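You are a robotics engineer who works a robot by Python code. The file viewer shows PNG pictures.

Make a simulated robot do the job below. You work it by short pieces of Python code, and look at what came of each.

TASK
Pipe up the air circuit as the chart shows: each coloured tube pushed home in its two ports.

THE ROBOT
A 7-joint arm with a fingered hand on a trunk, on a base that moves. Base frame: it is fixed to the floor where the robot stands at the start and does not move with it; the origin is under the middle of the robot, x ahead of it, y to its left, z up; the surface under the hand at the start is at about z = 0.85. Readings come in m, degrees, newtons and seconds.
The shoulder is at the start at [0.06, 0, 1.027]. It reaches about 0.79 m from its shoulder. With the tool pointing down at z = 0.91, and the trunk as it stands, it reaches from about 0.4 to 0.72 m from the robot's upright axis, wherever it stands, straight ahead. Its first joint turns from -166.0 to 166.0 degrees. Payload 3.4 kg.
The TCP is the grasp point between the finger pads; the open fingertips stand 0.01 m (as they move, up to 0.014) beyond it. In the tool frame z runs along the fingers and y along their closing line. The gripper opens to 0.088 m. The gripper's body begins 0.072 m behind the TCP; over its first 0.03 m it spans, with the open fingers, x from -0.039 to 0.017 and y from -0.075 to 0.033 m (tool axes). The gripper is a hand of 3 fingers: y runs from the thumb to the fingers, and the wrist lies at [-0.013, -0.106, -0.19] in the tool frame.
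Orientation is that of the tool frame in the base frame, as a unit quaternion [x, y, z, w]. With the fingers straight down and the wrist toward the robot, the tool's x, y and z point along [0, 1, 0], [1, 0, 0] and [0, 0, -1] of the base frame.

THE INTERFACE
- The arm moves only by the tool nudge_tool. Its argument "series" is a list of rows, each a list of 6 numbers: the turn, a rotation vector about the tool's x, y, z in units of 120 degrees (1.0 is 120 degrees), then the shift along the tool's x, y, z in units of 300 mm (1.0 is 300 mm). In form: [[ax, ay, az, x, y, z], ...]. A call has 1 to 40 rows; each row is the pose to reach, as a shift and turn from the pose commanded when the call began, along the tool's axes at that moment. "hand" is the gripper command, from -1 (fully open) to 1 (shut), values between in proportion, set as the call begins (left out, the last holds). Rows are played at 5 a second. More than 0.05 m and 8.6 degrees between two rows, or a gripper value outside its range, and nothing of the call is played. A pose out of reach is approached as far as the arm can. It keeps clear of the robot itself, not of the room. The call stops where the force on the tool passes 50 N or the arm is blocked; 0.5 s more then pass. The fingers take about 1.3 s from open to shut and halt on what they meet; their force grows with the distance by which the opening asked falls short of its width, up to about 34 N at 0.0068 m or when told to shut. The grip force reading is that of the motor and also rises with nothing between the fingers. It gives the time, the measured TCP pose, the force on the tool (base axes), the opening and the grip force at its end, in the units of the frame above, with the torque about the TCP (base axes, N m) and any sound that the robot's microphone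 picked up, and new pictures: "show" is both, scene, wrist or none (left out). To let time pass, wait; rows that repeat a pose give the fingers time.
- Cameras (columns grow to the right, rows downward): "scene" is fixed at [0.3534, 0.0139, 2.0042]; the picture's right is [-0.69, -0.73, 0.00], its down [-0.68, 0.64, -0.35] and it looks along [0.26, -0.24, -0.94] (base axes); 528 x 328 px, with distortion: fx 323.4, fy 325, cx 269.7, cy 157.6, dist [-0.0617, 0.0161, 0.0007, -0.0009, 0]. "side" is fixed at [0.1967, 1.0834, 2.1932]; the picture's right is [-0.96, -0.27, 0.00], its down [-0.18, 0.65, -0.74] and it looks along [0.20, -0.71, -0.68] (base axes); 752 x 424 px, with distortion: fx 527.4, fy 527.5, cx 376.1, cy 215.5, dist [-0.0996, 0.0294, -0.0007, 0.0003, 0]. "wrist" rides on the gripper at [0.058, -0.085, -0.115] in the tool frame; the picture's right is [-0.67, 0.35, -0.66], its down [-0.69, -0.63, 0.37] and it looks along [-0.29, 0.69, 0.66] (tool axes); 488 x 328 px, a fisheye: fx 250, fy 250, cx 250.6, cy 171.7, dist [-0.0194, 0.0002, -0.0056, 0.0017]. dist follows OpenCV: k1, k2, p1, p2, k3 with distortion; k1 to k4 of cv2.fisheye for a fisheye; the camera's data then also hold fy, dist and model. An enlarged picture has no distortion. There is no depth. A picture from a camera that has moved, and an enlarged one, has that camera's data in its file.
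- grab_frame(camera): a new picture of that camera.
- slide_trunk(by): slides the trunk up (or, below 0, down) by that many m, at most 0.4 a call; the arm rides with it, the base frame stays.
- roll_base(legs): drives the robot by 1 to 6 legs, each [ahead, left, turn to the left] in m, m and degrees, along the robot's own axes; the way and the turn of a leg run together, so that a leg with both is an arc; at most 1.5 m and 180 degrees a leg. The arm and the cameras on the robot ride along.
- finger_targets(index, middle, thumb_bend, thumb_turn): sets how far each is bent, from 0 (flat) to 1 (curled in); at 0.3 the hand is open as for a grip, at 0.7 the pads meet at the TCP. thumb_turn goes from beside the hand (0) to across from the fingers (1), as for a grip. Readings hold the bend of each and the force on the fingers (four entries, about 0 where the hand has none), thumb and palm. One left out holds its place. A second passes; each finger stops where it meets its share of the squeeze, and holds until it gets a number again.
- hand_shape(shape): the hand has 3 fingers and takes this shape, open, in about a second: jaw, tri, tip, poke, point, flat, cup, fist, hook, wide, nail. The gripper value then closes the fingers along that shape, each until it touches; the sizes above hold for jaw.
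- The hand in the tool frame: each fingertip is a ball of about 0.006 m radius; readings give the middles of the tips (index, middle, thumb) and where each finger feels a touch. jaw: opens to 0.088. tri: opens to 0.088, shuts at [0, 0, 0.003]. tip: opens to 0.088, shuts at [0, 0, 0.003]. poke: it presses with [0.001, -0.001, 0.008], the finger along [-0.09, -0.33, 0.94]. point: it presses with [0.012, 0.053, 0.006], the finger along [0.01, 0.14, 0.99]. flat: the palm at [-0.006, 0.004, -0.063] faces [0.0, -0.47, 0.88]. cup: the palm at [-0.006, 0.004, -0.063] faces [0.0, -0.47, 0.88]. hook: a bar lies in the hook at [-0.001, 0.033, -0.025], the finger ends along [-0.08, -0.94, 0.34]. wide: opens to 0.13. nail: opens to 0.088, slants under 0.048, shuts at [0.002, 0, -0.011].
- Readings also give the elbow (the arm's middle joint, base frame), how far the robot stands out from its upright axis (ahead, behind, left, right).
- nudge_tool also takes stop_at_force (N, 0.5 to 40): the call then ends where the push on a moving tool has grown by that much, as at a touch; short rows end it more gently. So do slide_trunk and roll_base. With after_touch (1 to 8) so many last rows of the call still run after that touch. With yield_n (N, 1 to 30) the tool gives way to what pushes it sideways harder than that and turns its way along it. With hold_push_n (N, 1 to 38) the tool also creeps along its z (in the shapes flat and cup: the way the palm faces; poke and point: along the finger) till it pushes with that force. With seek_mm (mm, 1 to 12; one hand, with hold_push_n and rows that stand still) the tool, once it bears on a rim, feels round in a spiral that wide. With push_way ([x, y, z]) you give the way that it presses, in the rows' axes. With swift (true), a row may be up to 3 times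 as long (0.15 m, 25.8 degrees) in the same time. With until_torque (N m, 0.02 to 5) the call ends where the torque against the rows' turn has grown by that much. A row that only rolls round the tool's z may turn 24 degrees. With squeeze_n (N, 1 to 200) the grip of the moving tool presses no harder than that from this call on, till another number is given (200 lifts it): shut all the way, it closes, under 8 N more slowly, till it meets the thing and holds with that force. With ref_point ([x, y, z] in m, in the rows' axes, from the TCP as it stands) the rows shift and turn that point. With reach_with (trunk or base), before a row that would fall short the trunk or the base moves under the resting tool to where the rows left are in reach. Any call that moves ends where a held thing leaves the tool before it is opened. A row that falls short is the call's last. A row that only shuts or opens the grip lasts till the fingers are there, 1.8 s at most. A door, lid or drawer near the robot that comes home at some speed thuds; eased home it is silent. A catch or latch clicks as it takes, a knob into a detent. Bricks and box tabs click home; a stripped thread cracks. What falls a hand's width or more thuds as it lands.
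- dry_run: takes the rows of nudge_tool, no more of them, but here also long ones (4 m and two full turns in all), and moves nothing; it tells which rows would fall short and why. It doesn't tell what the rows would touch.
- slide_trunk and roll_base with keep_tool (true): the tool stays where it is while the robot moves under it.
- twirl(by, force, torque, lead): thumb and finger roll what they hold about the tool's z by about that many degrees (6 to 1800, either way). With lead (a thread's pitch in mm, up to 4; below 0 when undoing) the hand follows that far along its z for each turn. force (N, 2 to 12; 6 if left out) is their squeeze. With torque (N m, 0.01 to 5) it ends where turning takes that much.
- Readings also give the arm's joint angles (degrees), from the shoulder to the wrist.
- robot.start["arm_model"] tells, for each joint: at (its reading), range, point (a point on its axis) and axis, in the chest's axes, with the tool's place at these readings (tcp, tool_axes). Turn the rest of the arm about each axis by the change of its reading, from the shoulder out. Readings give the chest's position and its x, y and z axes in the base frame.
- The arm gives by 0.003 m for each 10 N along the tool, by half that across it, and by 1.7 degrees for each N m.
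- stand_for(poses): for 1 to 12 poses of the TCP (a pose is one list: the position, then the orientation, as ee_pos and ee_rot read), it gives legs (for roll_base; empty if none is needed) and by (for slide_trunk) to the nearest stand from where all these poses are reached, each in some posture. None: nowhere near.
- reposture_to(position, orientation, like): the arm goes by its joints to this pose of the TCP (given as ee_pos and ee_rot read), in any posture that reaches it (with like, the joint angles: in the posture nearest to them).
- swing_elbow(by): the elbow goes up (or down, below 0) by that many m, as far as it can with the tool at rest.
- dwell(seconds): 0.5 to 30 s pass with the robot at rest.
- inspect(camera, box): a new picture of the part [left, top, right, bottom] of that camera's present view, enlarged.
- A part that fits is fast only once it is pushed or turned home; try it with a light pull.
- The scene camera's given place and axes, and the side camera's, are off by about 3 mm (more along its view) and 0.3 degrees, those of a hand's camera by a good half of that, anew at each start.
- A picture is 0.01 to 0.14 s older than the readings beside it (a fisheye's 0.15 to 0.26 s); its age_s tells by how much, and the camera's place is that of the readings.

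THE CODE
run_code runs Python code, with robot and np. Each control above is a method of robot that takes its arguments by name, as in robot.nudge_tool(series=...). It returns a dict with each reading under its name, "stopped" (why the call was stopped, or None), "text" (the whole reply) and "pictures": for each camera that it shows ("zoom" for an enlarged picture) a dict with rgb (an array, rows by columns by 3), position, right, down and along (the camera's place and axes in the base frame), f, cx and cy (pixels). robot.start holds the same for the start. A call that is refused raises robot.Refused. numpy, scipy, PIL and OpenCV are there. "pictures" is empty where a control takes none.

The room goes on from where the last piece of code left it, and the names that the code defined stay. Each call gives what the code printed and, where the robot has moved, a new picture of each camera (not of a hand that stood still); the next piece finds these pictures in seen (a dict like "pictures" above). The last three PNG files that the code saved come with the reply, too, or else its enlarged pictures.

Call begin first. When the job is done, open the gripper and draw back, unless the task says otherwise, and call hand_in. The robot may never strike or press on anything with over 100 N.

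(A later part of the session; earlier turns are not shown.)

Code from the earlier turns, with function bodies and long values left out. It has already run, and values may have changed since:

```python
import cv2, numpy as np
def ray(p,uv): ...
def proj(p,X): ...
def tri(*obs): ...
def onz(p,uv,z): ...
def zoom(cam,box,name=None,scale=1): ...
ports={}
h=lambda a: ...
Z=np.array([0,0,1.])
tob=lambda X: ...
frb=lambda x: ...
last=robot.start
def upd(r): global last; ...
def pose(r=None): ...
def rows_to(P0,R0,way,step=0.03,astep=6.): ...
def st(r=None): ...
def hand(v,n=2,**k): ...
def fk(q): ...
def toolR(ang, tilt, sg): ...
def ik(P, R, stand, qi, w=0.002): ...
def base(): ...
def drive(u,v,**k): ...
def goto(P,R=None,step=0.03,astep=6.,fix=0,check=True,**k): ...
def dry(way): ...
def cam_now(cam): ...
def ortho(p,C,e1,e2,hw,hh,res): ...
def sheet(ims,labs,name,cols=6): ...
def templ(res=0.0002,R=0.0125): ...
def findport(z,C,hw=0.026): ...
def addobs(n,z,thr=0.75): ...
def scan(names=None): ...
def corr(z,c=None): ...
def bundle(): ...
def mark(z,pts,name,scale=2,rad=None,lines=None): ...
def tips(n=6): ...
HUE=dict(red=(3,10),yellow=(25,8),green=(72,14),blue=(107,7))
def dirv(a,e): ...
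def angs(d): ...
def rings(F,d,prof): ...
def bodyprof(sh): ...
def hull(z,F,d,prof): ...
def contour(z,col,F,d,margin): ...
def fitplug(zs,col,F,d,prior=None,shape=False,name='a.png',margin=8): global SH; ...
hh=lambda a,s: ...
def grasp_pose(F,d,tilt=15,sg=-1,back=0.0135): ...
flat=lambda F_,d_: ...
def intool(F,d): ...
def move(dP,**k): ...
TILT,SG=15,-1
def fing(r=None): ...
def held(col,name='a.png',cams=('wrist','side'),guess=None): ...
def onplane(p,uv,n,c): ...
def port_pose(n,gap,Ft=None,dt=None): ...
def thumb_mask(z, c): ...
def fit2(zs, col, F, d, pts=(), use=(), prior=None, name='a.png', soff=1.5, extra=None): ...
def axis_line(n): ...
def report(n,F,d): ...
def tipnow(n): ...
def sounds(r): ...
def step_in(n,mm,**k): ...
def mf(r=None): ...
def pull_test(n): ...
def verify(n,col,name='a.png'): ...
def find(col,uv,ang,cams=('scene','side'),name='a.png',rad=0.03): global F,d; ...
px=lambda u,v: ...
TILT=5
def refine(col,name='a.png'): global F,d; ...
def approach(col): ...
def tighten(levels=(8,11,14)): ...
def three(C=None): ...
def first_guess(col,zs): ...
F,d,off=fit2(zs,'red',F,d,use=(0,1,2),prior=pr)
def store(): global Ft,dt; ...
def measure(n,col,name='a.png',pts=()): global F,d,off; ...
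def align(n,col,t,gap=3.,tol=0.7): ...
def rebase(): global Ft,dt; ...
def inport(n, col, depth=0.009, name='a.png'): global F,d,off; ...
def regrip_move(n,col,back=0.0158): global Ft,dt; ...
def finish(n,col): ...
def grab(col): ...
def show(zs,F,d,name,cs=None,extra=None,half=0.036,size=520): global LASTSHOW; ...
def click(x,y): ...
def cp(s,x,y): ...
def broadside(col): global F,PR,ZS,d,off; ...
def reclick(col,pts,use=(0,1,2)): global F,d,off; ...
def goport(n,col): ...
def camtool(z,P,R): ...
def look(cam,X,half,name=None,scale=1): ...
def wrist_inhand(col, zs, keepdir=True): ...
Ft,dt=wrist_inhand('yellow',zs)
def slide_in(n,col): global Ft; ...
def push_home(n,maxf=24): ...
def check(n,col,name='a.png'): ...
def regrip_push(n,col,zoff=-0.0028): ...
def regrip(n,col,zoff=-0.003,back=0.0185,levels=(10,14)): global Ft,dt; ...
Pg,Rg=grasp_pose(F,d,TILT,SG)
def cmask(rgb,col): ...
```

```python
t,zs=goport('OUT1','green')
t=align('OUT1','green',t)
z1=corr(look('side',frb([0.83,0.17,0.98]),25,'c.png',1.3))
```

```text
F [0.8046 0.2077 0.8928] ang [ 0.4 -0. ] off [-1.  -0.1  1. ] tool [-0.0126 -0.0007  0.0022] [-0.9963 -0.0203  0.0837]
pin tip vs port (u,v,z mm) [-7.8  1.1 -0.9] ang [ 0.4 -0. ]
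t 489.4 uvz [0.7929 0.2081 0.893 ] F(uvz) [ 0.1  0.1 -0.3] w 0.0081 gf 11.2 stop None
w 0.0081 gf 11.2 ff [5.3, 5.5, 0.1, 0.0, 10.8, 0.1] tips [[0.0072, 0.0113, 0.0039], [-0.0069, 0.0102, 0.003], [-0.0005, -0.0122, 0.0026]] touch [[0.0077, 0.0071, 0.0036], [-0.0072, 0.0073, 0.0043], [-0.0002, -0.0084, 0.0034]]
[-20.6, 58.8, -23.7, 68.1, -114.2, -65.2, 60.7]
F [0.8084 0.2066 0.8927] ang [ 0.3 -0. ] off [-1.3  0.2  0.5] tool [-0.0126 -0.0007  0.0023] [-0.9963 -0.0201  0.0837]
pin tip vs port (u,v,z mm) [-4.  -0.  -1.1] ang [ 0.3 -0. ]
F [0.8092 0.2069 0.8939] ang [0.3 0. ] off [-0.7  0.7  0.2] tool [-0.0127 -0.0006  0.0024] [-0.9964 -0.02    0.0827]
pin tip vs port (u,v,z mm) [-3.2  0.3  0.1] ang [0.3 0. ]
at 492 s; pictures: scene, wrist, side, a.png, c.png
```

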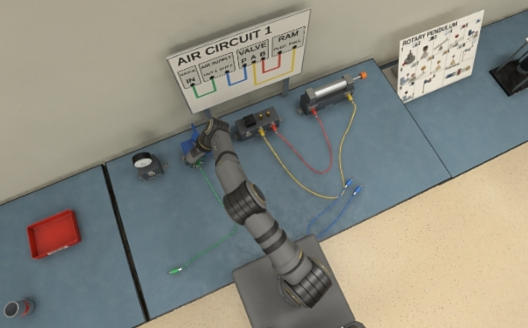

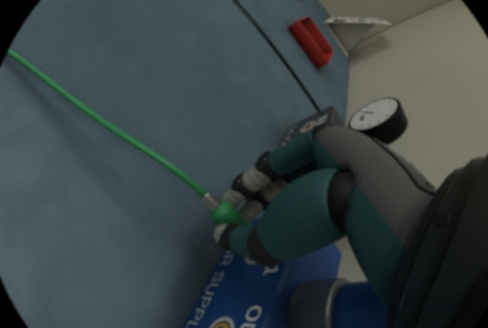

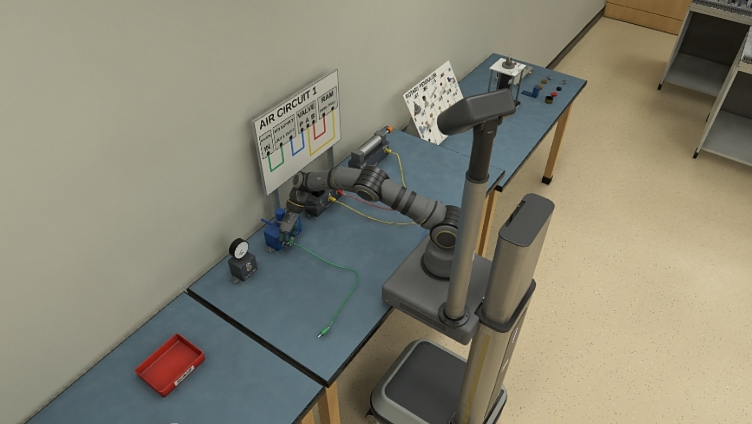

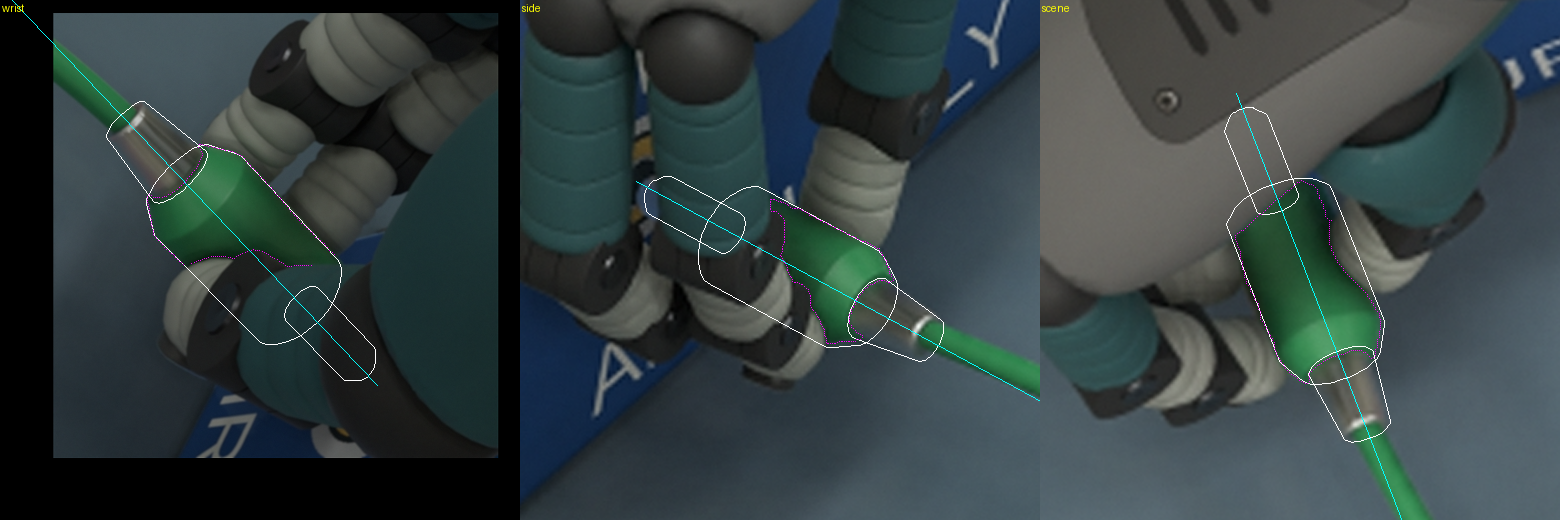

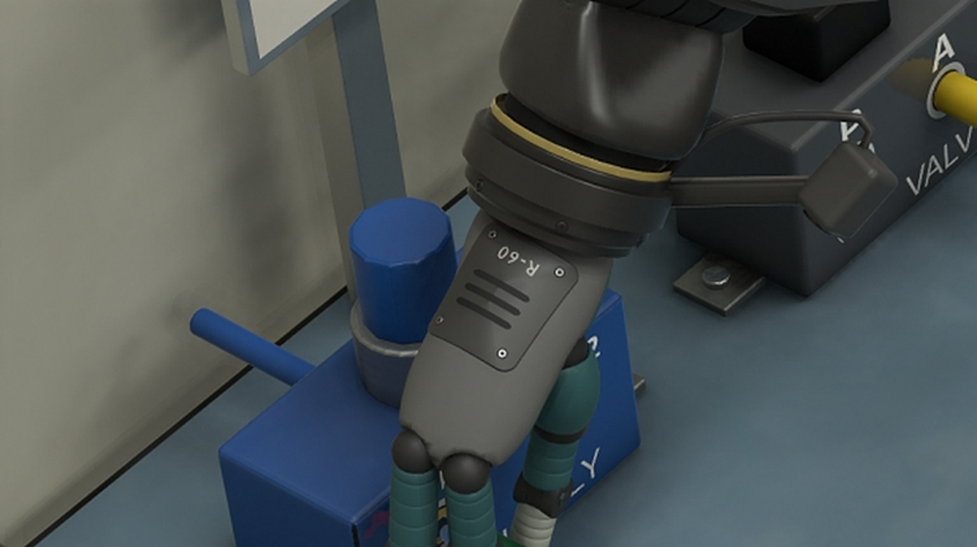

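```python
def regrip_push(n,col,zoff=-0.0033):
    rebase()
    for i in range(5):
        if mf()[0]>-2.5: break
        step_in(n,-1.8)
    hand(0.45,3);upd(robot.dwell(seconds=0.5))
    if not regrip(n,col,zoff): return False
    ok=push_home(n);print('snap',ok);fing();verify(n,col);return ok
t=slide_in('OUT1','green')
if t[0]>7 and np.hypot(t[1],t[2])<1.6: ok=regrip_push('OUT1','green')
```

```text
[1.7 2.3 0.8] F [-0.3  0.  -0. ] w 0.0087 gf 11.2 ff [ 5.9  5.4 11.5] None
[ 3.   0.4 -0.4] F [-0.2 -0.2 -0.4] w 0.0087 gf 11.3 ff [ 6.   4.5 11.2] None
[5.6 0.  0.5] F [-2.6 -0.2 -0.7] w 0.0087 gf 11.2 ff [ 6.   4.1 10.9] None
[ 6.  -0.1  0.7] F [-4.1 -0.5 -0.7] w 0.0087 gf 10.8 ff [ 5.9  4.2 10.9] None
[8.2 0.2 1.7] F [-6.7 -0.1 -0.8] w 0.0086 gf 11.1 ff [ 5.7  4.  10.5] None
[ 9.9 -0.4  0.7] F [-4.8 -0.7 -0.4] w 0.0082 gf 11.2 ff [ 5.2  4.8 10.5] None
[ 9.6 -0.1  1.6] F [-8.4 -1.3 -0.1] w 0.0082 gf 10.6 ff [ 5.3  4.6 10.9] None
F [0.82   0.2064 0.895 ] ang [ 0.  -0.2] off [-1.2  0.4  0.3] tool [-0.0111 -0.0004  0.0026] [-0.9961 -0.0267  0.0839]
pin tip vs port (u,v,z mm) [ 7.6 -0.3  1.2] ang [ 0.  -0.2]
w 0.0082 gf 10.9 ff [5.4, 4.6, 0.1, 0.0, 10.9, 0.0] tips [[0.0081, 0.0107, 0.004], [-0.0072, 0.0107, 0.0031], [0.0007, -0.0113, 0.0028]] touch [[0.0086, 0.0069, 0.0046], [-0.0069, 0.0069, 0.0038], [0.0013, -0.0081, 0.003]]
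[7.4 0.2 1.3] F [-6.5 -1.8 -0.6] w 0.0081 gf 11.1 ff [ 5.   4.2 11.3] None
[7.3 0.3 1.1] F [-2.9 -0.9 -1.1] w 0.0079 gf 10.8 ff [ 5.   5.  10.7] None
[5.7 0.2 0.3] F [-0.1 -1.9 -0.5] w 0.0081 gf 11.1 ff [ 4.9  5.  11. ] None
F [0.8195 0.2063 0.8935] ang [-1.  -0.6] off [-0.7  0.9  0.1] tool [-0.0126 -0.0018  0.0029] [-0.9946 -0.0398  0.0962]
pin tip vs port (u,v,z mm) [ 7.1 -0.6 -0.4] ang [-1.  -0.6]
  regrip err [-5.8432  0.3403 -1.9354]
F [0.8196 0.2061 0.8923] ang [-0.4 -1. ] off [-1.3  1.1  0.4] tool [-0.0177 -0.001   0.0024] [-0.9941 -0.031   0.1036]
pin tip vs port (u,v,z mm) [ 7.2 -0.6 -1.7] ang [-0.4 -1. ]
  regrip err [-0.8235  1.0671 -0.8566]
F [0.8196 0.2065 0.8928] ang [-0.3 -1.2] off [-1.4  0.9  0.5] tool [-0.0183 -0.0024  0.0016] [-0.9939 -0.0285  0.1068]
pin tip vs port (u,v,z mm) [ 7.2 -0.3 -1.3] ang [-0.3 -1.2]
  regrip err [-0.243  -0.3397  0.1007]
w 0.0113 gf 3.6 ff [1.9, 2.0, 0.0, 0.1, 3.5, 0.0] tips [[0.0077, 0.0094, 0.0028], [-0.0075, 0.0103, 0.0029], [-0.0002, -0.0136, 0.0023]] touch [[0.0057, 0.0052, 0.0022], [-0.0064, 0.0052, 0.0036], [-0.0001, -0.0086, 0.0032]]
w 0.0093 gf 9.1 ff [3.9, 5.0, 0.0, 0.1, 8.6, 0.0] tips [[0.0071, 0.0089, 0.0027], [-0.0083, 0.009, 0.0029], [0.0005, -0.0134, 0.0025]] touch [[0.0046, 0.005, 0.0032], [-0.0067, 0.0067, 0.0025], [-0.0002, -0.0095, 0.0032]]
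t 511.2 uvz [0.8025 0.2077 0.8923] F(uvz) [-1.   1.1 -0.9] w 0.0093 gf 9.1 stop None
[ 7.6 -0.5 -1. ] F [-1.8  0.5  0. ] w 0.0093 gf 10.7 ff [ 4.6  6.1 10. ] None
[ 7.8  0.4 -1.4] F [-4.2  1.3  0.2] w 0.0085 gf 13.7 ff [ 6.5  7.3 12.4] None
[ 8.9 -0.1 -1.2] F [-7.3  0.7  0.2] w 0.0092 gf 14.3 ff [ 7.   7.1 12.5] None
[ 9.6  1.7 -0.7] F [-12.3  -0.2   0. ] w 0.0094 gf 13.9 ff [ 7.7  6.7 12.9] None
[10.6  0.5 -1.6] F [-13.4   0.6   0. ] w 0.0091 gf 14.1 ff [ 7.5  6.4 12.5] None
[12.6  0.4 -0.9] F [-15.    0.2   0.1] w 0.009 gf 14.7 ff [ 8.2  6.3 12.7] None
[16.7 -0.5 -0.6] F [-10.8   0.4   0.7] w 0.009 gf 13.6 ff [ 7.4  7.1 12.8] None
  >> ['heard: snap']
[17.  -0.4 -0.2] F [-13.5   0.2  -0.1] w 0.009 gf 14.1 ff [ 7.9  6.6 12.8] None
snap True
w 0.009 gf 14.1 ff [7.9, 6.6, 0.1, 0.0, 12.8, 0.0] tips [[0.0076, 0.009, 0.0023], [-0.0073, 0.0087, 0.0027], [0.0004, -0.0127, 0.0018]] touch [[0.0054, 0.0056, 0.0032], [-0.007, 0.0053, 0.0027], [-0.0004, -0.0091, 0.0025]]
at 520 s; pictures: scene, wrist, side, b.png, a.png
```

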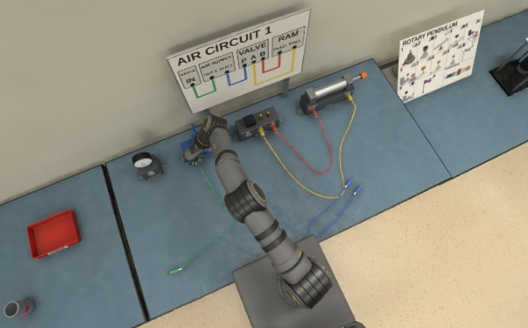

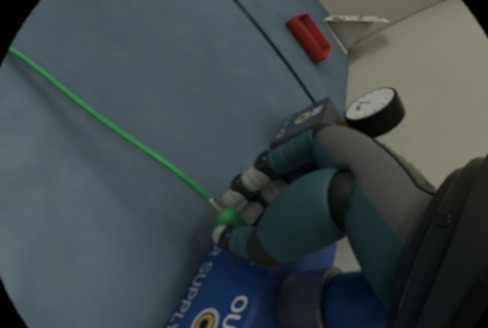

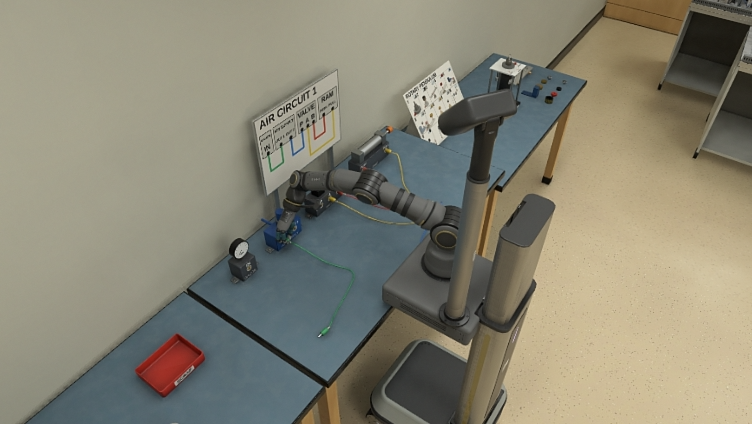

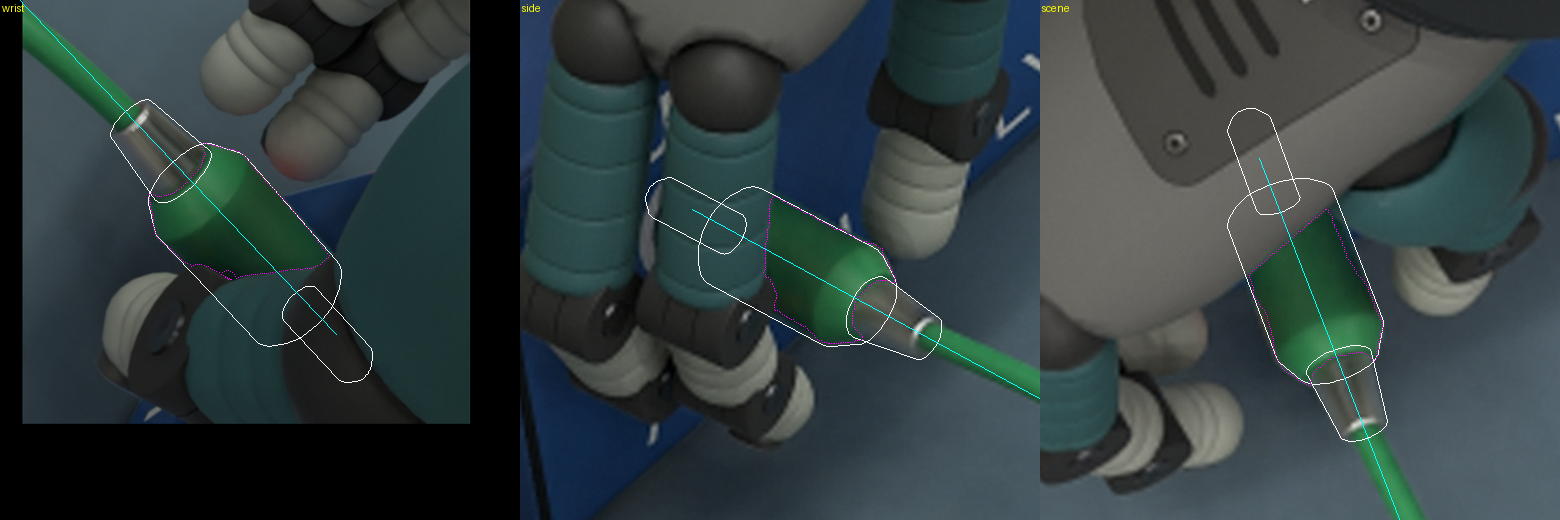

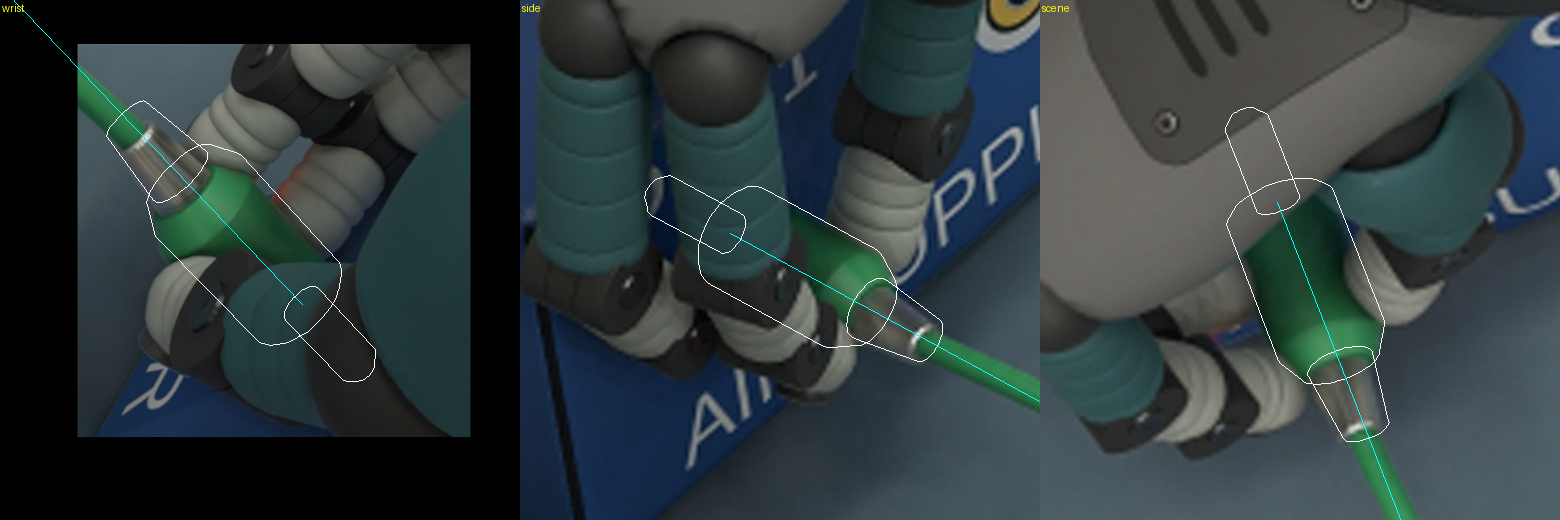

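```python
zs=finish('OUT1','green')
goto(frb([0.66,0.14,1.0]),toolR(0,TILT,SG),step=0.02);upd(robot.dwell(seconds=0.5))
check('OUT1','green','c.png')
find('green',px(175.5,270),75,name='b.png')
drive(0.14,0.14)
Pg,Rg=grasp_pose(F,d,TILT,SG)
print(dry([(Pg+Z*0.1,Rg),(Pg,Rg)]))
goto(Pg+Z*0.1,Rg,step=0.025,astep=5)
approach('green')
```

```text
[16.2 -0.5 -0.1] F [-7.3 -0.1  0.6] w 0.009 gf 13.6 ff [ 6.5  6.9 13. ] None
[14.7 -0.4  0. ] F [-4.8 -0.6  0.5] w 0.009 gf 13.7 ff [ 5.7  7.1 13.3] None
[14.4 -0.4 -0.1] F [-2.  -0.8  0.9] w 0.0091 gf 14.1 ff [ 5.4  6.8 13.7] None
[14.2 -0.4  0.1] F [-0.1 -0.4 -0. ] w 0.0094 gf 9.5 ff [ 5.   5.8 10.5] None
[12.   0.4 -1.4] F [ 2.1 -0.1  0.8] w 0.0101 gf 13.8 ff [ 4.6  6.8 12.2] None
[11.5  0.4 -1.6] F [ 4.6 -0.7  1.1] w 0.009 gf 14.2 ff [ 4.8  7.1 13.2] None
[11.6  0.3 -1.4] F [ 4.4 -0.5  0.8] w 0.0087 gf 13.8 ff [ 5.   7.1 12.8] None
t 529.2 uvz [0.8073 0.2077 0.8933] F(uvz) [-0.9  0.4  0. ] w 0.025 gf 0.0 stop None
t 534.3 uvz [0.765  0.2069 0.9547] F(uvz) [-0.5 -0.3  0.1] w 0.028 gf 0.1 stop None
OUT1 body front vs face (mm) [-0.3  0.1 -0. ] [-0.1  0.2]
green at [0.4814 0.4252 0.8606] ang [84.7 -0. ]
base [ 0.1394  0.1436 -0.21  ] None
every row is in reach
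fingertips at the last pose, as now bent (base frame): [[0.568, 0.231, 0.86], [0.574, 0.244, 0.861], [0.608, 0.221, 0.861]]
plug [0.4822 0.4238 0.8601] [84.6 -0. ] err tool mm [ 3.2 -0.9 30.4] rot [-0.5  0.  -0.1]
plug [0.4826 0.4254 0.8601] [85.1 -0. ] err tool mm [ 0.6 -1.3  4.3] rot [-0.1 -0.4  0.4]
plug [0.4823 0.4245 0.8602] [85.2 -0. ] err tool mm [ 1.1 -0.5  4.8] rot [-0.1 -0.4  0.4]
t 547.8 uvz [0.4807 0.4113 0.868 ] F(uvz) [ 0.3 -0.1 -0.2] w 0.0279 gf 0.1 stop None
[-42.2, 50.7, -11.9, 85.8, -144.9, -77.5, 17.5]
at 548 s; pictures: scene, wrist, side, c.png, b.png, a.png
```

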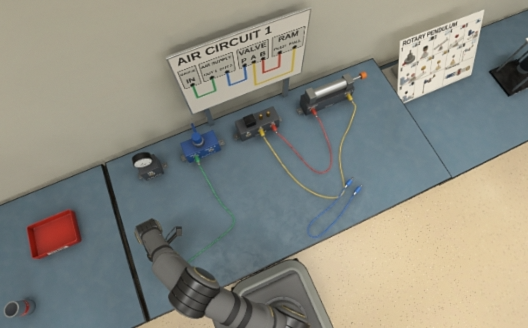

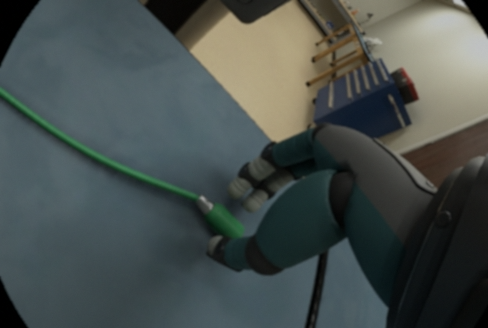

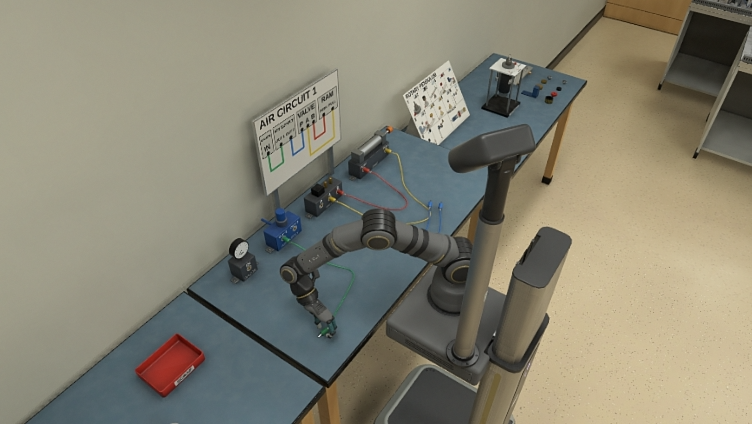

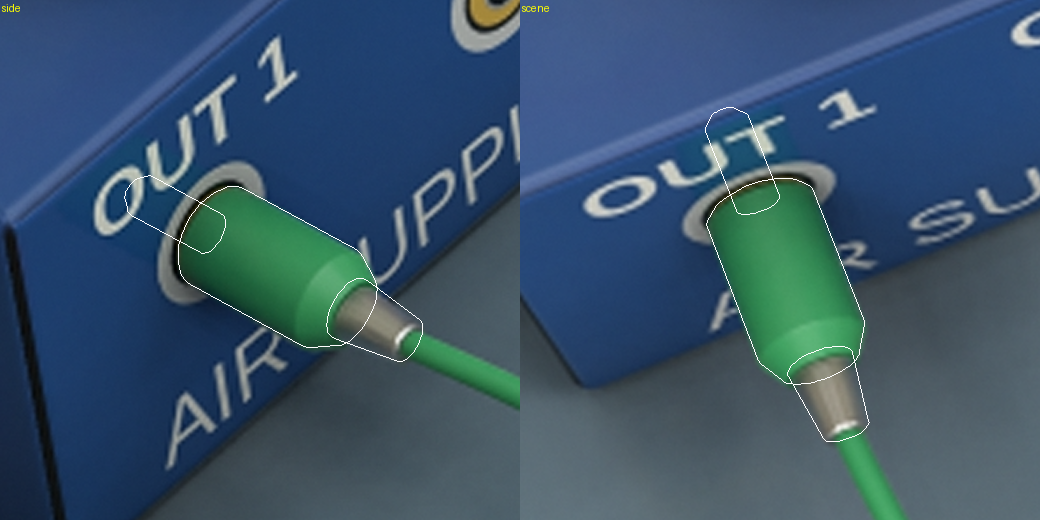

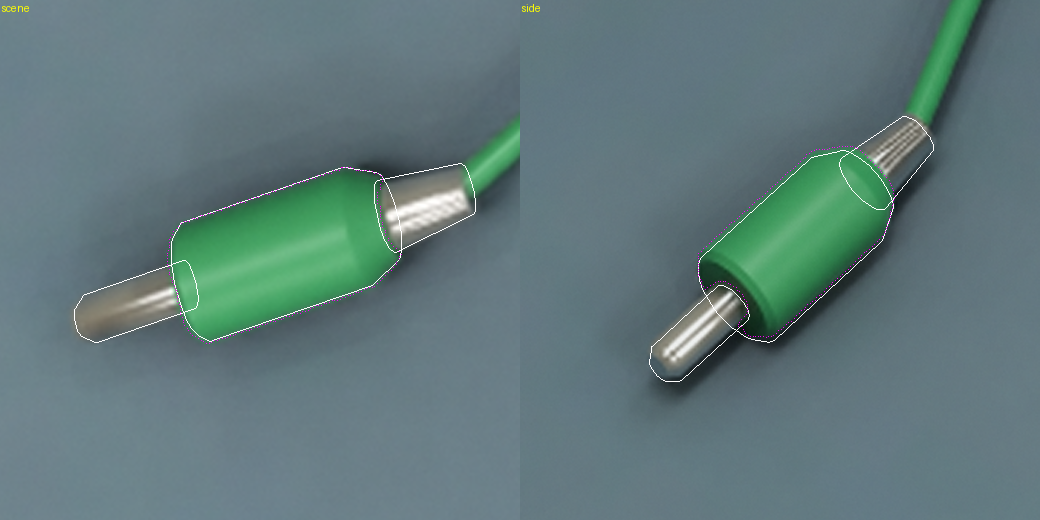

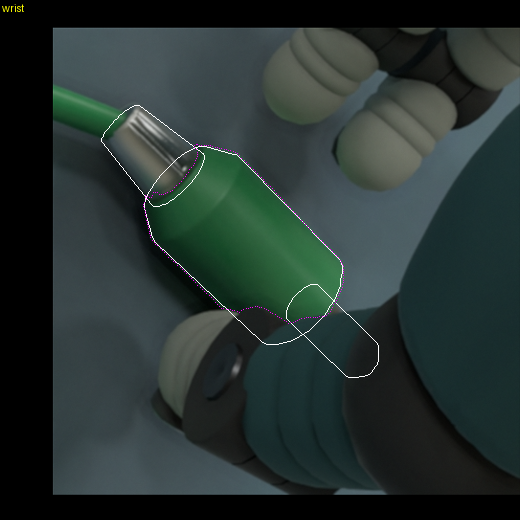

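```python
for n in('IN','OUT2','P'):
    o=[]
    for c in('scene','side'):
        z=corr(look(c,ports[n],10));s,X,uv=findport(z,ports[n],0.02);o.append((z,uv,s))
    if min(a[2] for a in o)>0.8:
        X,e=tri(*[a[:2] for a in o]);print(n,(tob(X-ports[n])*1000).round(1),e*1000);ports[n]=X
    else: print(n,[a[2] for a in o])
move(-d*0.0008)
grab('green')
```

```text
IN [-0.3  0.1  0.1] [0.0034 0.0034]
OUT2 [-0.1 -0.  -0. ] [0.0315 0.0315]
P [-0.1  0.  -0.2] [0.0597 0.0597]
t 552.3 uvz [0.4806 0.4118 0.8607] F(uvz) [ 0.8 -1.1  5.4] w 0.0232 gf 0.0 stop None
[1.6, 0.1, 0.1, 0.0, 2.9, 0.0]
plug [0.4824 0.4255 0.8601] [84.8 -0. ] err tool mm [ 0.  -0.5 -2.4] rot [ 0.  -0.4  0.2]
t 554.1 uvz [0.4808 0.4119 0.8612] F(uvz) [0.5 0.2 4.7] w 0.005 gf 4.9 stop None
t 556.3 uvz [0.4809 0.4125 0.871 ] F(uvz) [0.9 0.  0.4] w 0.005 gf 5.1 stop None
w 0.005 gf 5.1 ff [2.6, 4.3, 0.0, 0.0, 7.2, 0.0] tips [[0.0068, 0.0105, 0.0032], [-0.0076, 0.0098, 0.003], [-0.0005, -0.0132, 0.0034]] touch [[0.008, 0.0059, 0.0024], [-0.0071, 0.0061, 0.0037], [0.0002, -0.0095, 0.0039]]
at 556 s; pictures: scene, wrist, side, b.png, a.png
```

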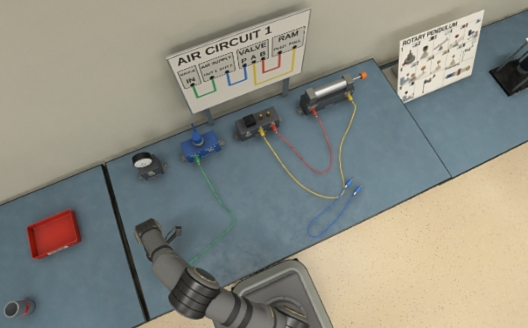

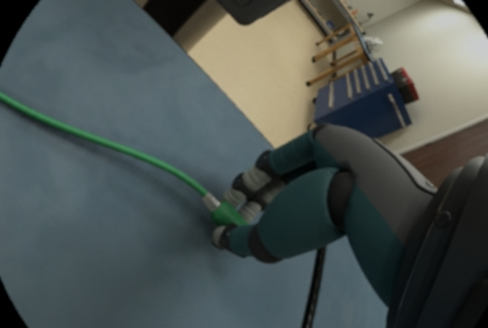

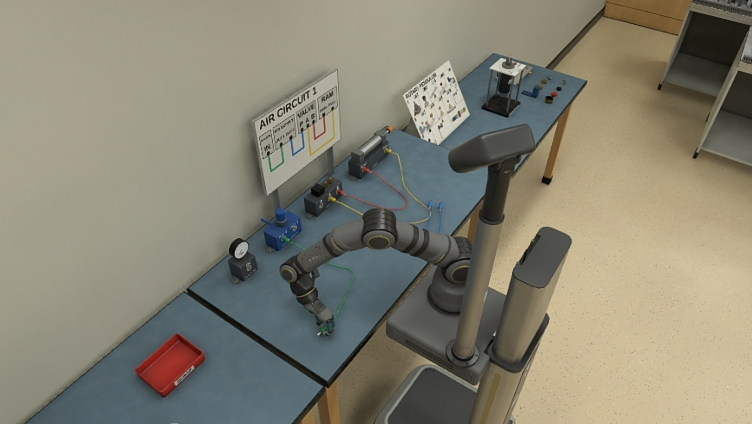

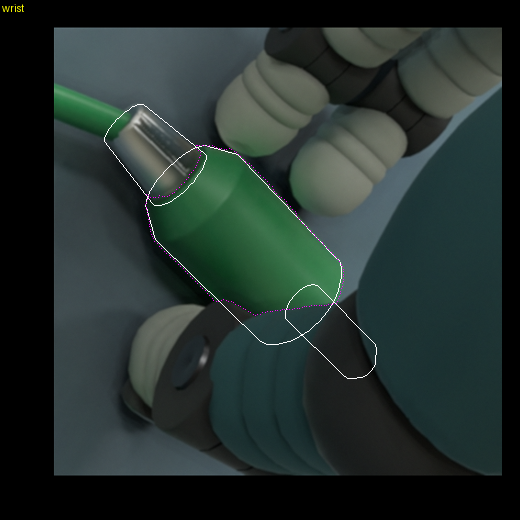

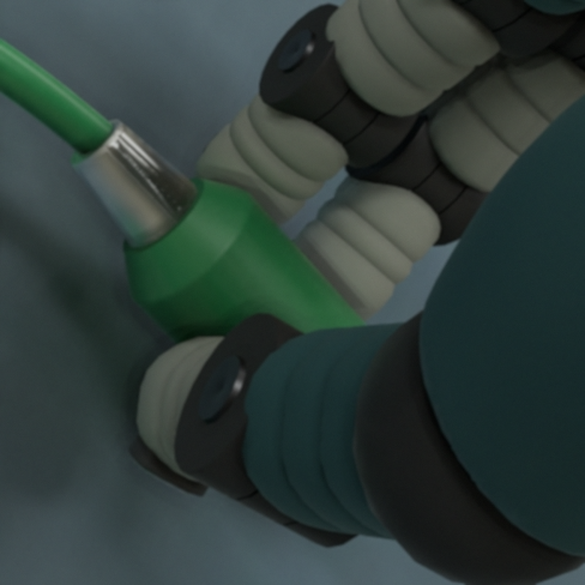

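```python
tighten((8,11))
move(Z*0.035,step=0.01)
goto(frb([0.60,0.42,0.91]),toolR(60,TILT,SG),step=0.015,astep=4)
drive(0.228,0.15,keep_tool=True);print(last['stands out'])
goto(frb([0.70,0.40,0.90]),toolR(48,TILT,SG),step=0.012,astep=4);upd(robot.dwell(seconds=0.7));st();fing();print(last['joint angles'])
broadside('green')
print(dry([port_pose('IN',0.04,Ft,dt),port_pose('IN',-0.022,Ft,dt)]))
```

```text
w 0.0055 gf 10.7 ff [5.4, 7.4, 0.1, 0.1, 12.9, 0.0] tips [[0.0075, 0.0105, 0.0027], [-0.0082, 0.0091, 0.0039], [-0.0006, -0.0128, 0.0028]] touch [[0.0076, 0.0056, 0.0029], [-0.0071, 0.0046, 0.004], [-0.0007, -0.0091, 0.003]]
base [ 0.2294  0.1512 -0.21  ] None
[0.51, 0.271, 0.304, 0.274]
t 567.0 uvz [0.6993 0.3999 0.9025] F(uvz) [-0.2 -0.2  0. ] w 0.0051 gf 10.7 stop None
w 0.0051 gf 10.7 ff [5.4, 7.6, 0.0, 0.0, 13.0, 0.0] tips [[0.0075, 0.0096, 0.0029], [-0.0078, 0.0086, 0.0048], [0.0009, -0.0128, 0.0028]] touch [[0.0068, 0.0074, 0.0029], [-0.0077, 0.0055, 0.004], [-0.0008, -0.0086, 0.0039]]
[-30.4, 58.5, -18.0, 65.1, -130.2, -81.7, 40.1]
F [0.7091 0.4098 0.9   ] ang [45.  -2.8] off [-0.3  0.3  0.1] tool [-0.0136 -0.0011  0.0037] [-0.9898 -0.0522  0.1328]
every row is in reach
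fingertips at the last pose, as now bent (base frame): [[0.895, 0.095, 0.89], [0.91, 0.089, 0.89], [0.895, 0.071, 0.891]]
at 567 s; pictures: scene, wrist, side, b.png
```

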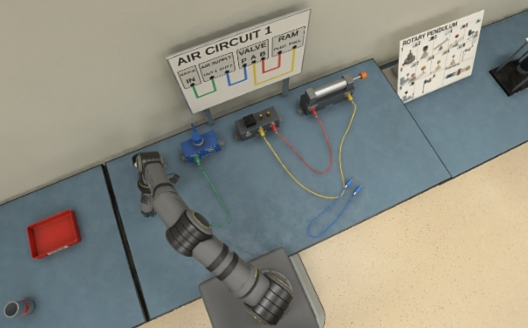

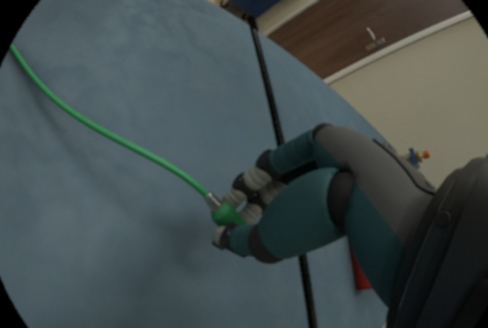

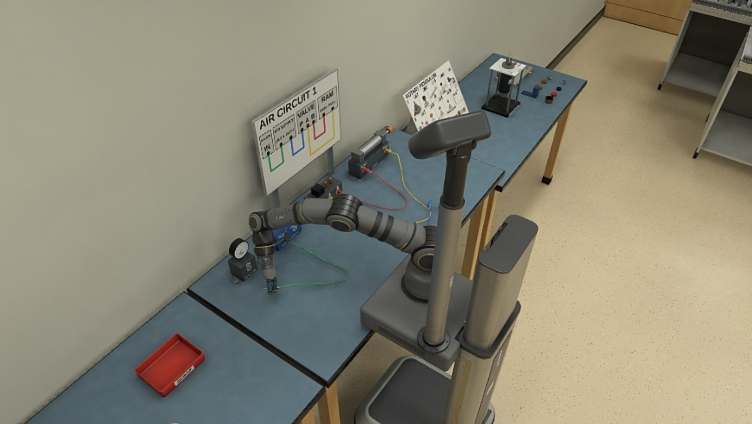

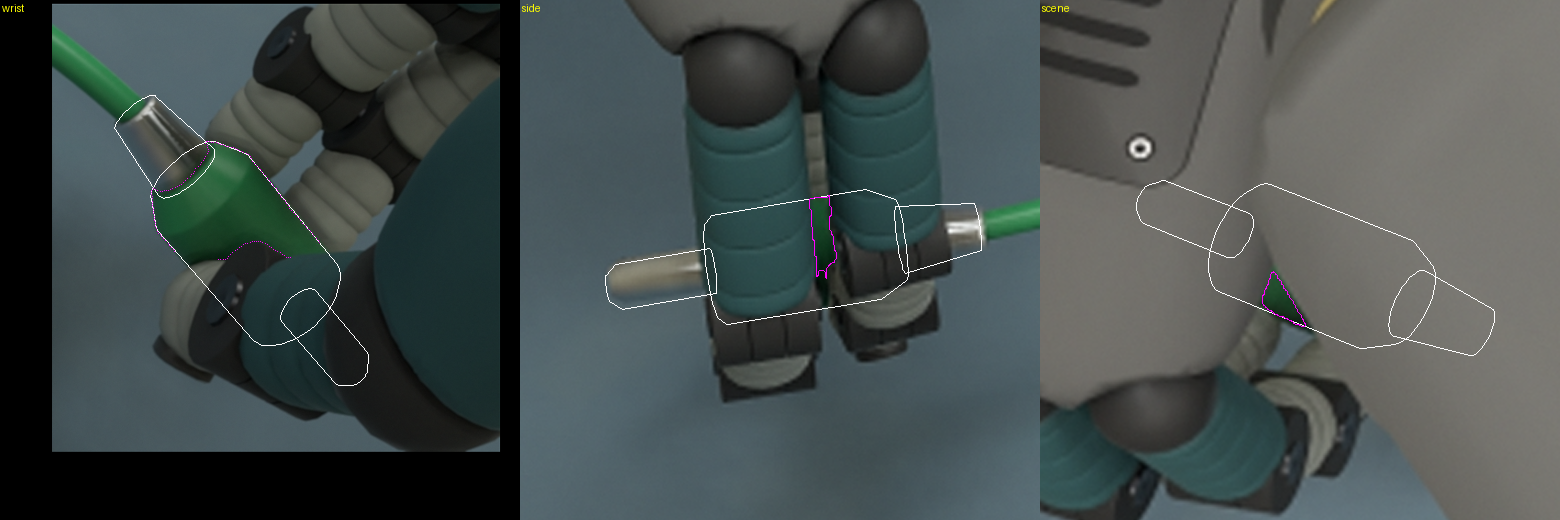

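```python
reclick('green',[(14,607,282),(-35.5,982,226),(-35.5,134,111)],use=(0,2))
t,zs=goport('IN','green')
```

```text
F [0.7089 0.4095 0.9009] ang [44.5 -1.9] off [-0.6  0.3  0.6] tool [-0.0135 -0.0014  0.0033] [-0.9913 -0.0613  0.1167]
F [0.8009 0.3765 0.8945] ang [0.6 0.6] off [-1.7  0.5  0.8] tool [-0.0128 -0.0018  0.0032] [-0.9925 -0.0534  0.11  ]
pin tip vs port (u,v,z mm) [-10.8  -0.2   0.7] ang [0.6 0.6]
t 572.4 uvz [0.7893 0.3769 0.8953] F(uvz) [-0.2  0.  -0.4] w 0.0049 gf 11.1 stop None
w 0.0049 gf 11.1 ff [4.9, 7.6, 0.1, 0.1, 12.5, 0.1] tips [[0.0075, 0.0096, 0.0029], [-0.007, 0.0085, 0.0031], [-0.0005, -0.0129, 0.0027]] touch [[0.0081, 0.0068, 0.0029], [-0.0067, 0.0047, 0.0039], [0.0001, -0.0091, 0.0045]]
[-26.6, 58.4, -21.8, 68.1, -113.6, -60.4, 62.6]
at 572 s; pictures: scene, wrist, side, b.png, a.png
```

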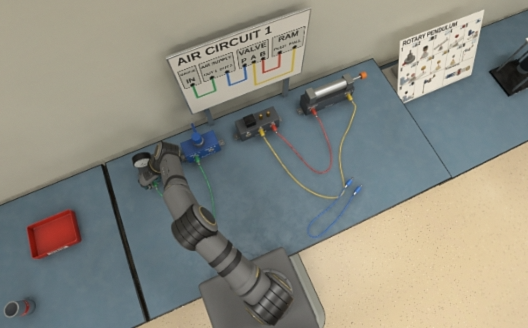

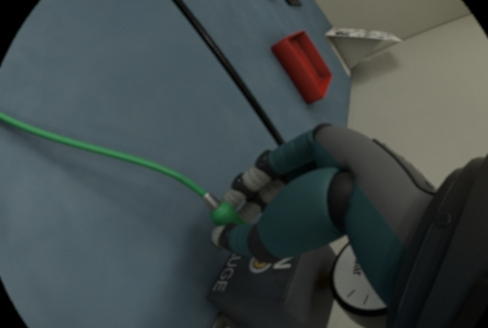

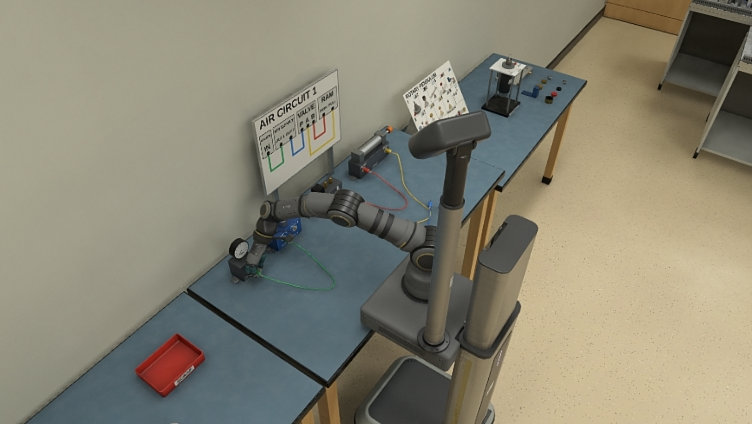

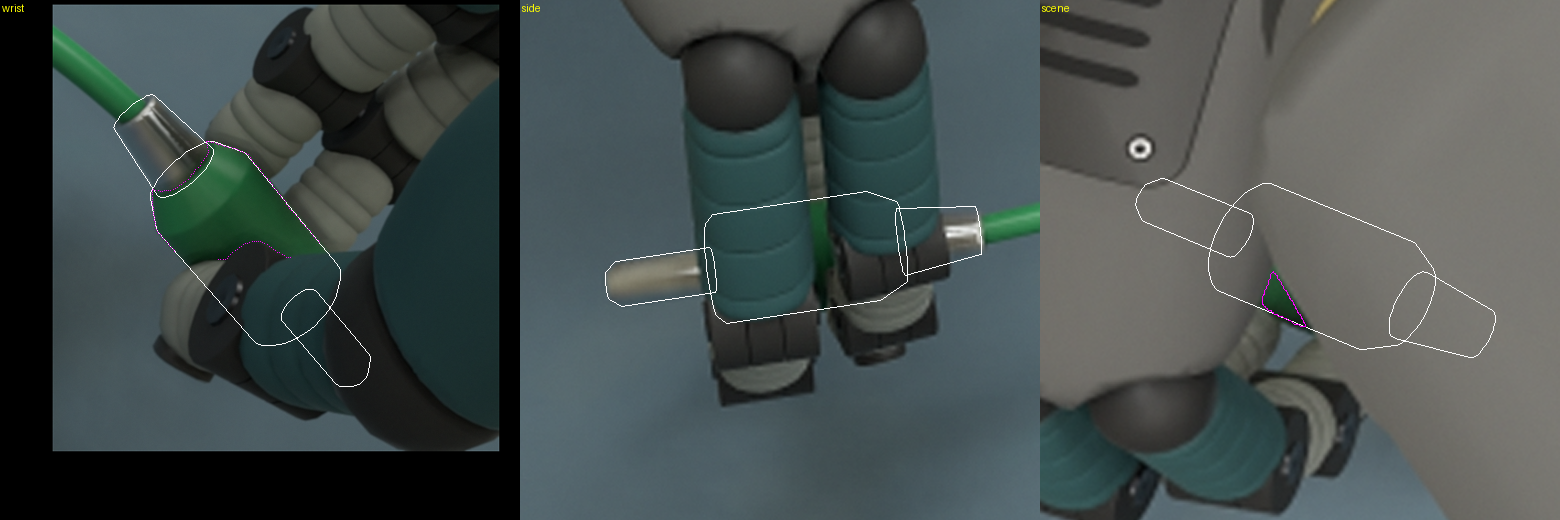

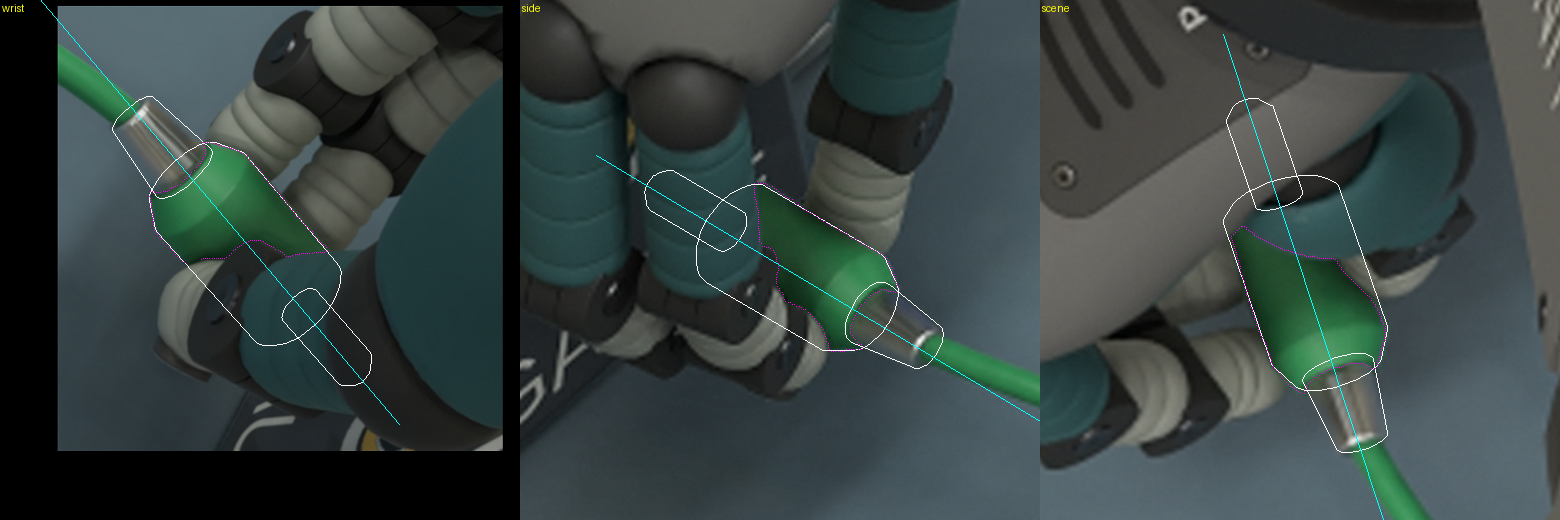

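```python
t=align('IN','green',t)
if np.hypot(t[1],t[2])<1:
    t=slide_in('IN','green')
    if t[0]>6.5 and np.hypot(t[1],t[2])<1.6: ok=regrip_push('IN','green')
```

```text
F [0.8077 0.377  0.8935] ang [0.5 0.4] off [-1.5  0.6  1.3] tool [-0.0128 -0.0018  0.0031] [-0.9925 -0.0526  0.1104]
pin tip vs port (u,v,z mm) [-4.   0.3 -0.2] ang [0.5 0.4]
[ 0.6 -0.1 -0.4] F [ 0.3  0.3 -0.1] w 0.0039 gf 11.0 ff [ 4.7  7.8 12.8] None
[ 1.8  0.8 -0. ] F [-0.4  0.4 -0.5] w 0.0042 gf 11.0 ff [ 4.7  7.9 12.9] None
[5.6 0.1 0.1] F [-2.9  0.2 -1.2] w 0.0035 gf 10.9 ff [ 4.8  8.1 13. ] None
[ 4.1 -0.8 -0.1] F [-4.2 -0.1 -0.9] w 0.0035 gf 10.6 ff [ 5.   7.4 12.6] None
[ 7.8 -0.9  0.6] F [-3.3 -0.3 -0.5] w 0.0037 gf 11.0 ff [ 5.2  7.1 12.4] None
[8.4 0.7 0.2] F [-6.4 -0.5 -1. ] w 0.0036 gf 10.5 ff [ 5.7  6.7 13.2] None
[10.6  0.3 -0. ] F [-8.7 -0.4 -0.5] w 0.0036 gf 11.6 ff [ 5.4  6.6 13.2] None
F [0.8207 0.3776 0.8932] ang [-0.2 -0.1] off [-2.3  0.6  0.9] tool [-0.0119 -0.0013  0.0033] [-0.991  -0.0676  0.1151]
pin tip vs port (u,v,z mm) [ 9.   0.7 -0.7] ang [-0.2 -0.1]
w 0.0037 gf 11.0 ff [5.2, 6.7, 0.0, 0.0, 13.3, 0.1] tips [[0.0081, 0.0111, 0.0047], [-0.0084, 0.0084, 0.0048], [0.0022, -0.0114, 0.0043]] touch [[0.0074, 0.0064, 0.0023], [-0.0085, 0.0055, 0.0052], [0.0005, -0.0091, 0.005]]
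[ 8.4  0.6 -0.7] F [-5.8 -0.9 -0.7] w 0.0045 gf 11.2 ff [ 4.8  7.1 13.2] None
[ 6.4  0.4 -1. ] F [-2.8 -1.1 -0.7] w 0.0042 gf 11.0 ff [ 4.5  7.  13.1] None
[ 5.3 -0.5 -0.7] F [ 2.3 -2.1 -0.5] w 0.0042 gf 10.9 ff [ 4.2  6.6 13.3] None
F [0.8202 0.3768 0.894 ] ang [0.1 0.9] off [-2.7  1.4  0.1] tool [-0.015  -0.0038  0.0021] [-0.9926 -0.0624  0.1039]
pin tip vs port (u,v,z mm) [ 8.5 -0.   0.3] ang [0.1 0.9]
  regrip err [-3.4264 -1.3605 -0.9314]
F [0.8202 0.3767 0.8936] ang [-0.1  0.4] off [-1.2  1.7  1. ] tool [-0.0184 -0.0024  0.0029] [-0.9914 -0.0658  0.113 ]
pin tip vs port (u,v,z mm) [ 8.5 -0.2 -0.1] ang [-0.1  0.4]
  regrip err [ 0.0001  0.3505 -1.1114]
w 0.0074 gf 3.9 ff [1.7, 2.9, 0.0, 0.1, 5.2, 0.0] tips [[0.0087, 0.0099, 0.0032], [-0.0068, 0.0113, 0.0041], [-0.0004, -0.0123, 0.0032]] touch [[0.006, 0.0056, 0.0018], [-0.0074, 0.0067, 0.0039], [0.0, -0.0081, 0.0028]]
w 0.0081 gf 9.6 ff [3.6, 5.4, 0.0, 0.0, 9.6, 0.1] tips [[0.0087, 0.0099, 0.0032], [-0.0083, 0.0095, 0.0042], [-0.0004, -0.0123, 0.0032]] touch [[0.0064, 0.0064, 0.0029], [-0.007, 0.007, 0.0041], [-0.001, -0.0086, 0.0027]]
t 592.8 uvz [0.8026 0.3761 0.8931] F(uvz) [-0.2  0.  -0.1] w 0.0081 gf 9.6 stop None
[ 9.1 -0.2 -0. ] F [-3.8 -0.3  0. ] w 0.0082 gf 13.4 ff [ 6.  7. 13.] None
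[10.4  0.5  0.7] F [-7.4  0.7  0. ] w 0.0073 gf 14.3 ff [ 7.5  8.1 14.1] None
[11.7 -0.1 -0.6] F [-10.5  -1.    0.3] w 0.0074 gf 13.8 ff [ 7.9  6.6 14.8] None
[11.6  0.7 -0.4] F [-12.7  -0.4   0.4] w 0.0077 gf 13.7 ff [ 8.4  6.9 15. ] None
[13.3  0.6 -0.5] F [-16.2  -1.8   0.7] w 0.0077 gf 13.9 ff [ 8.9  6.8 15.5] None
[16.9 -0.4 -0.9] F [-12.6  -1.4   1.2] w 0.008 gf 13.4 ff [ 8.4  7.5 15.2] None
  >> ['heard: snap']
[17.3 -0.4 -0.5] F [-12.9  -1.5   0.5] w 0.008 gf 13.6 ff [ 8.6  7.4 15.2] None
snap True
w 0.008 gf 13.6 ff [8.6, 7.4, 0.1, 0.0, 15.2, 0.0] tips [[0.0084, 0.0103, 0.003], [-0.0062, 0.0094, 0.0034], [0.0008, -0.0109, 0.0027]] touch [[0.0066, 0.0069, 0.0025], [-0.0058, 0.0071, 0.0031], [0.0007, -0.0071, 0.0035]]
at 600 s; pictures: scene, wrist, side, b.png, a.png
```

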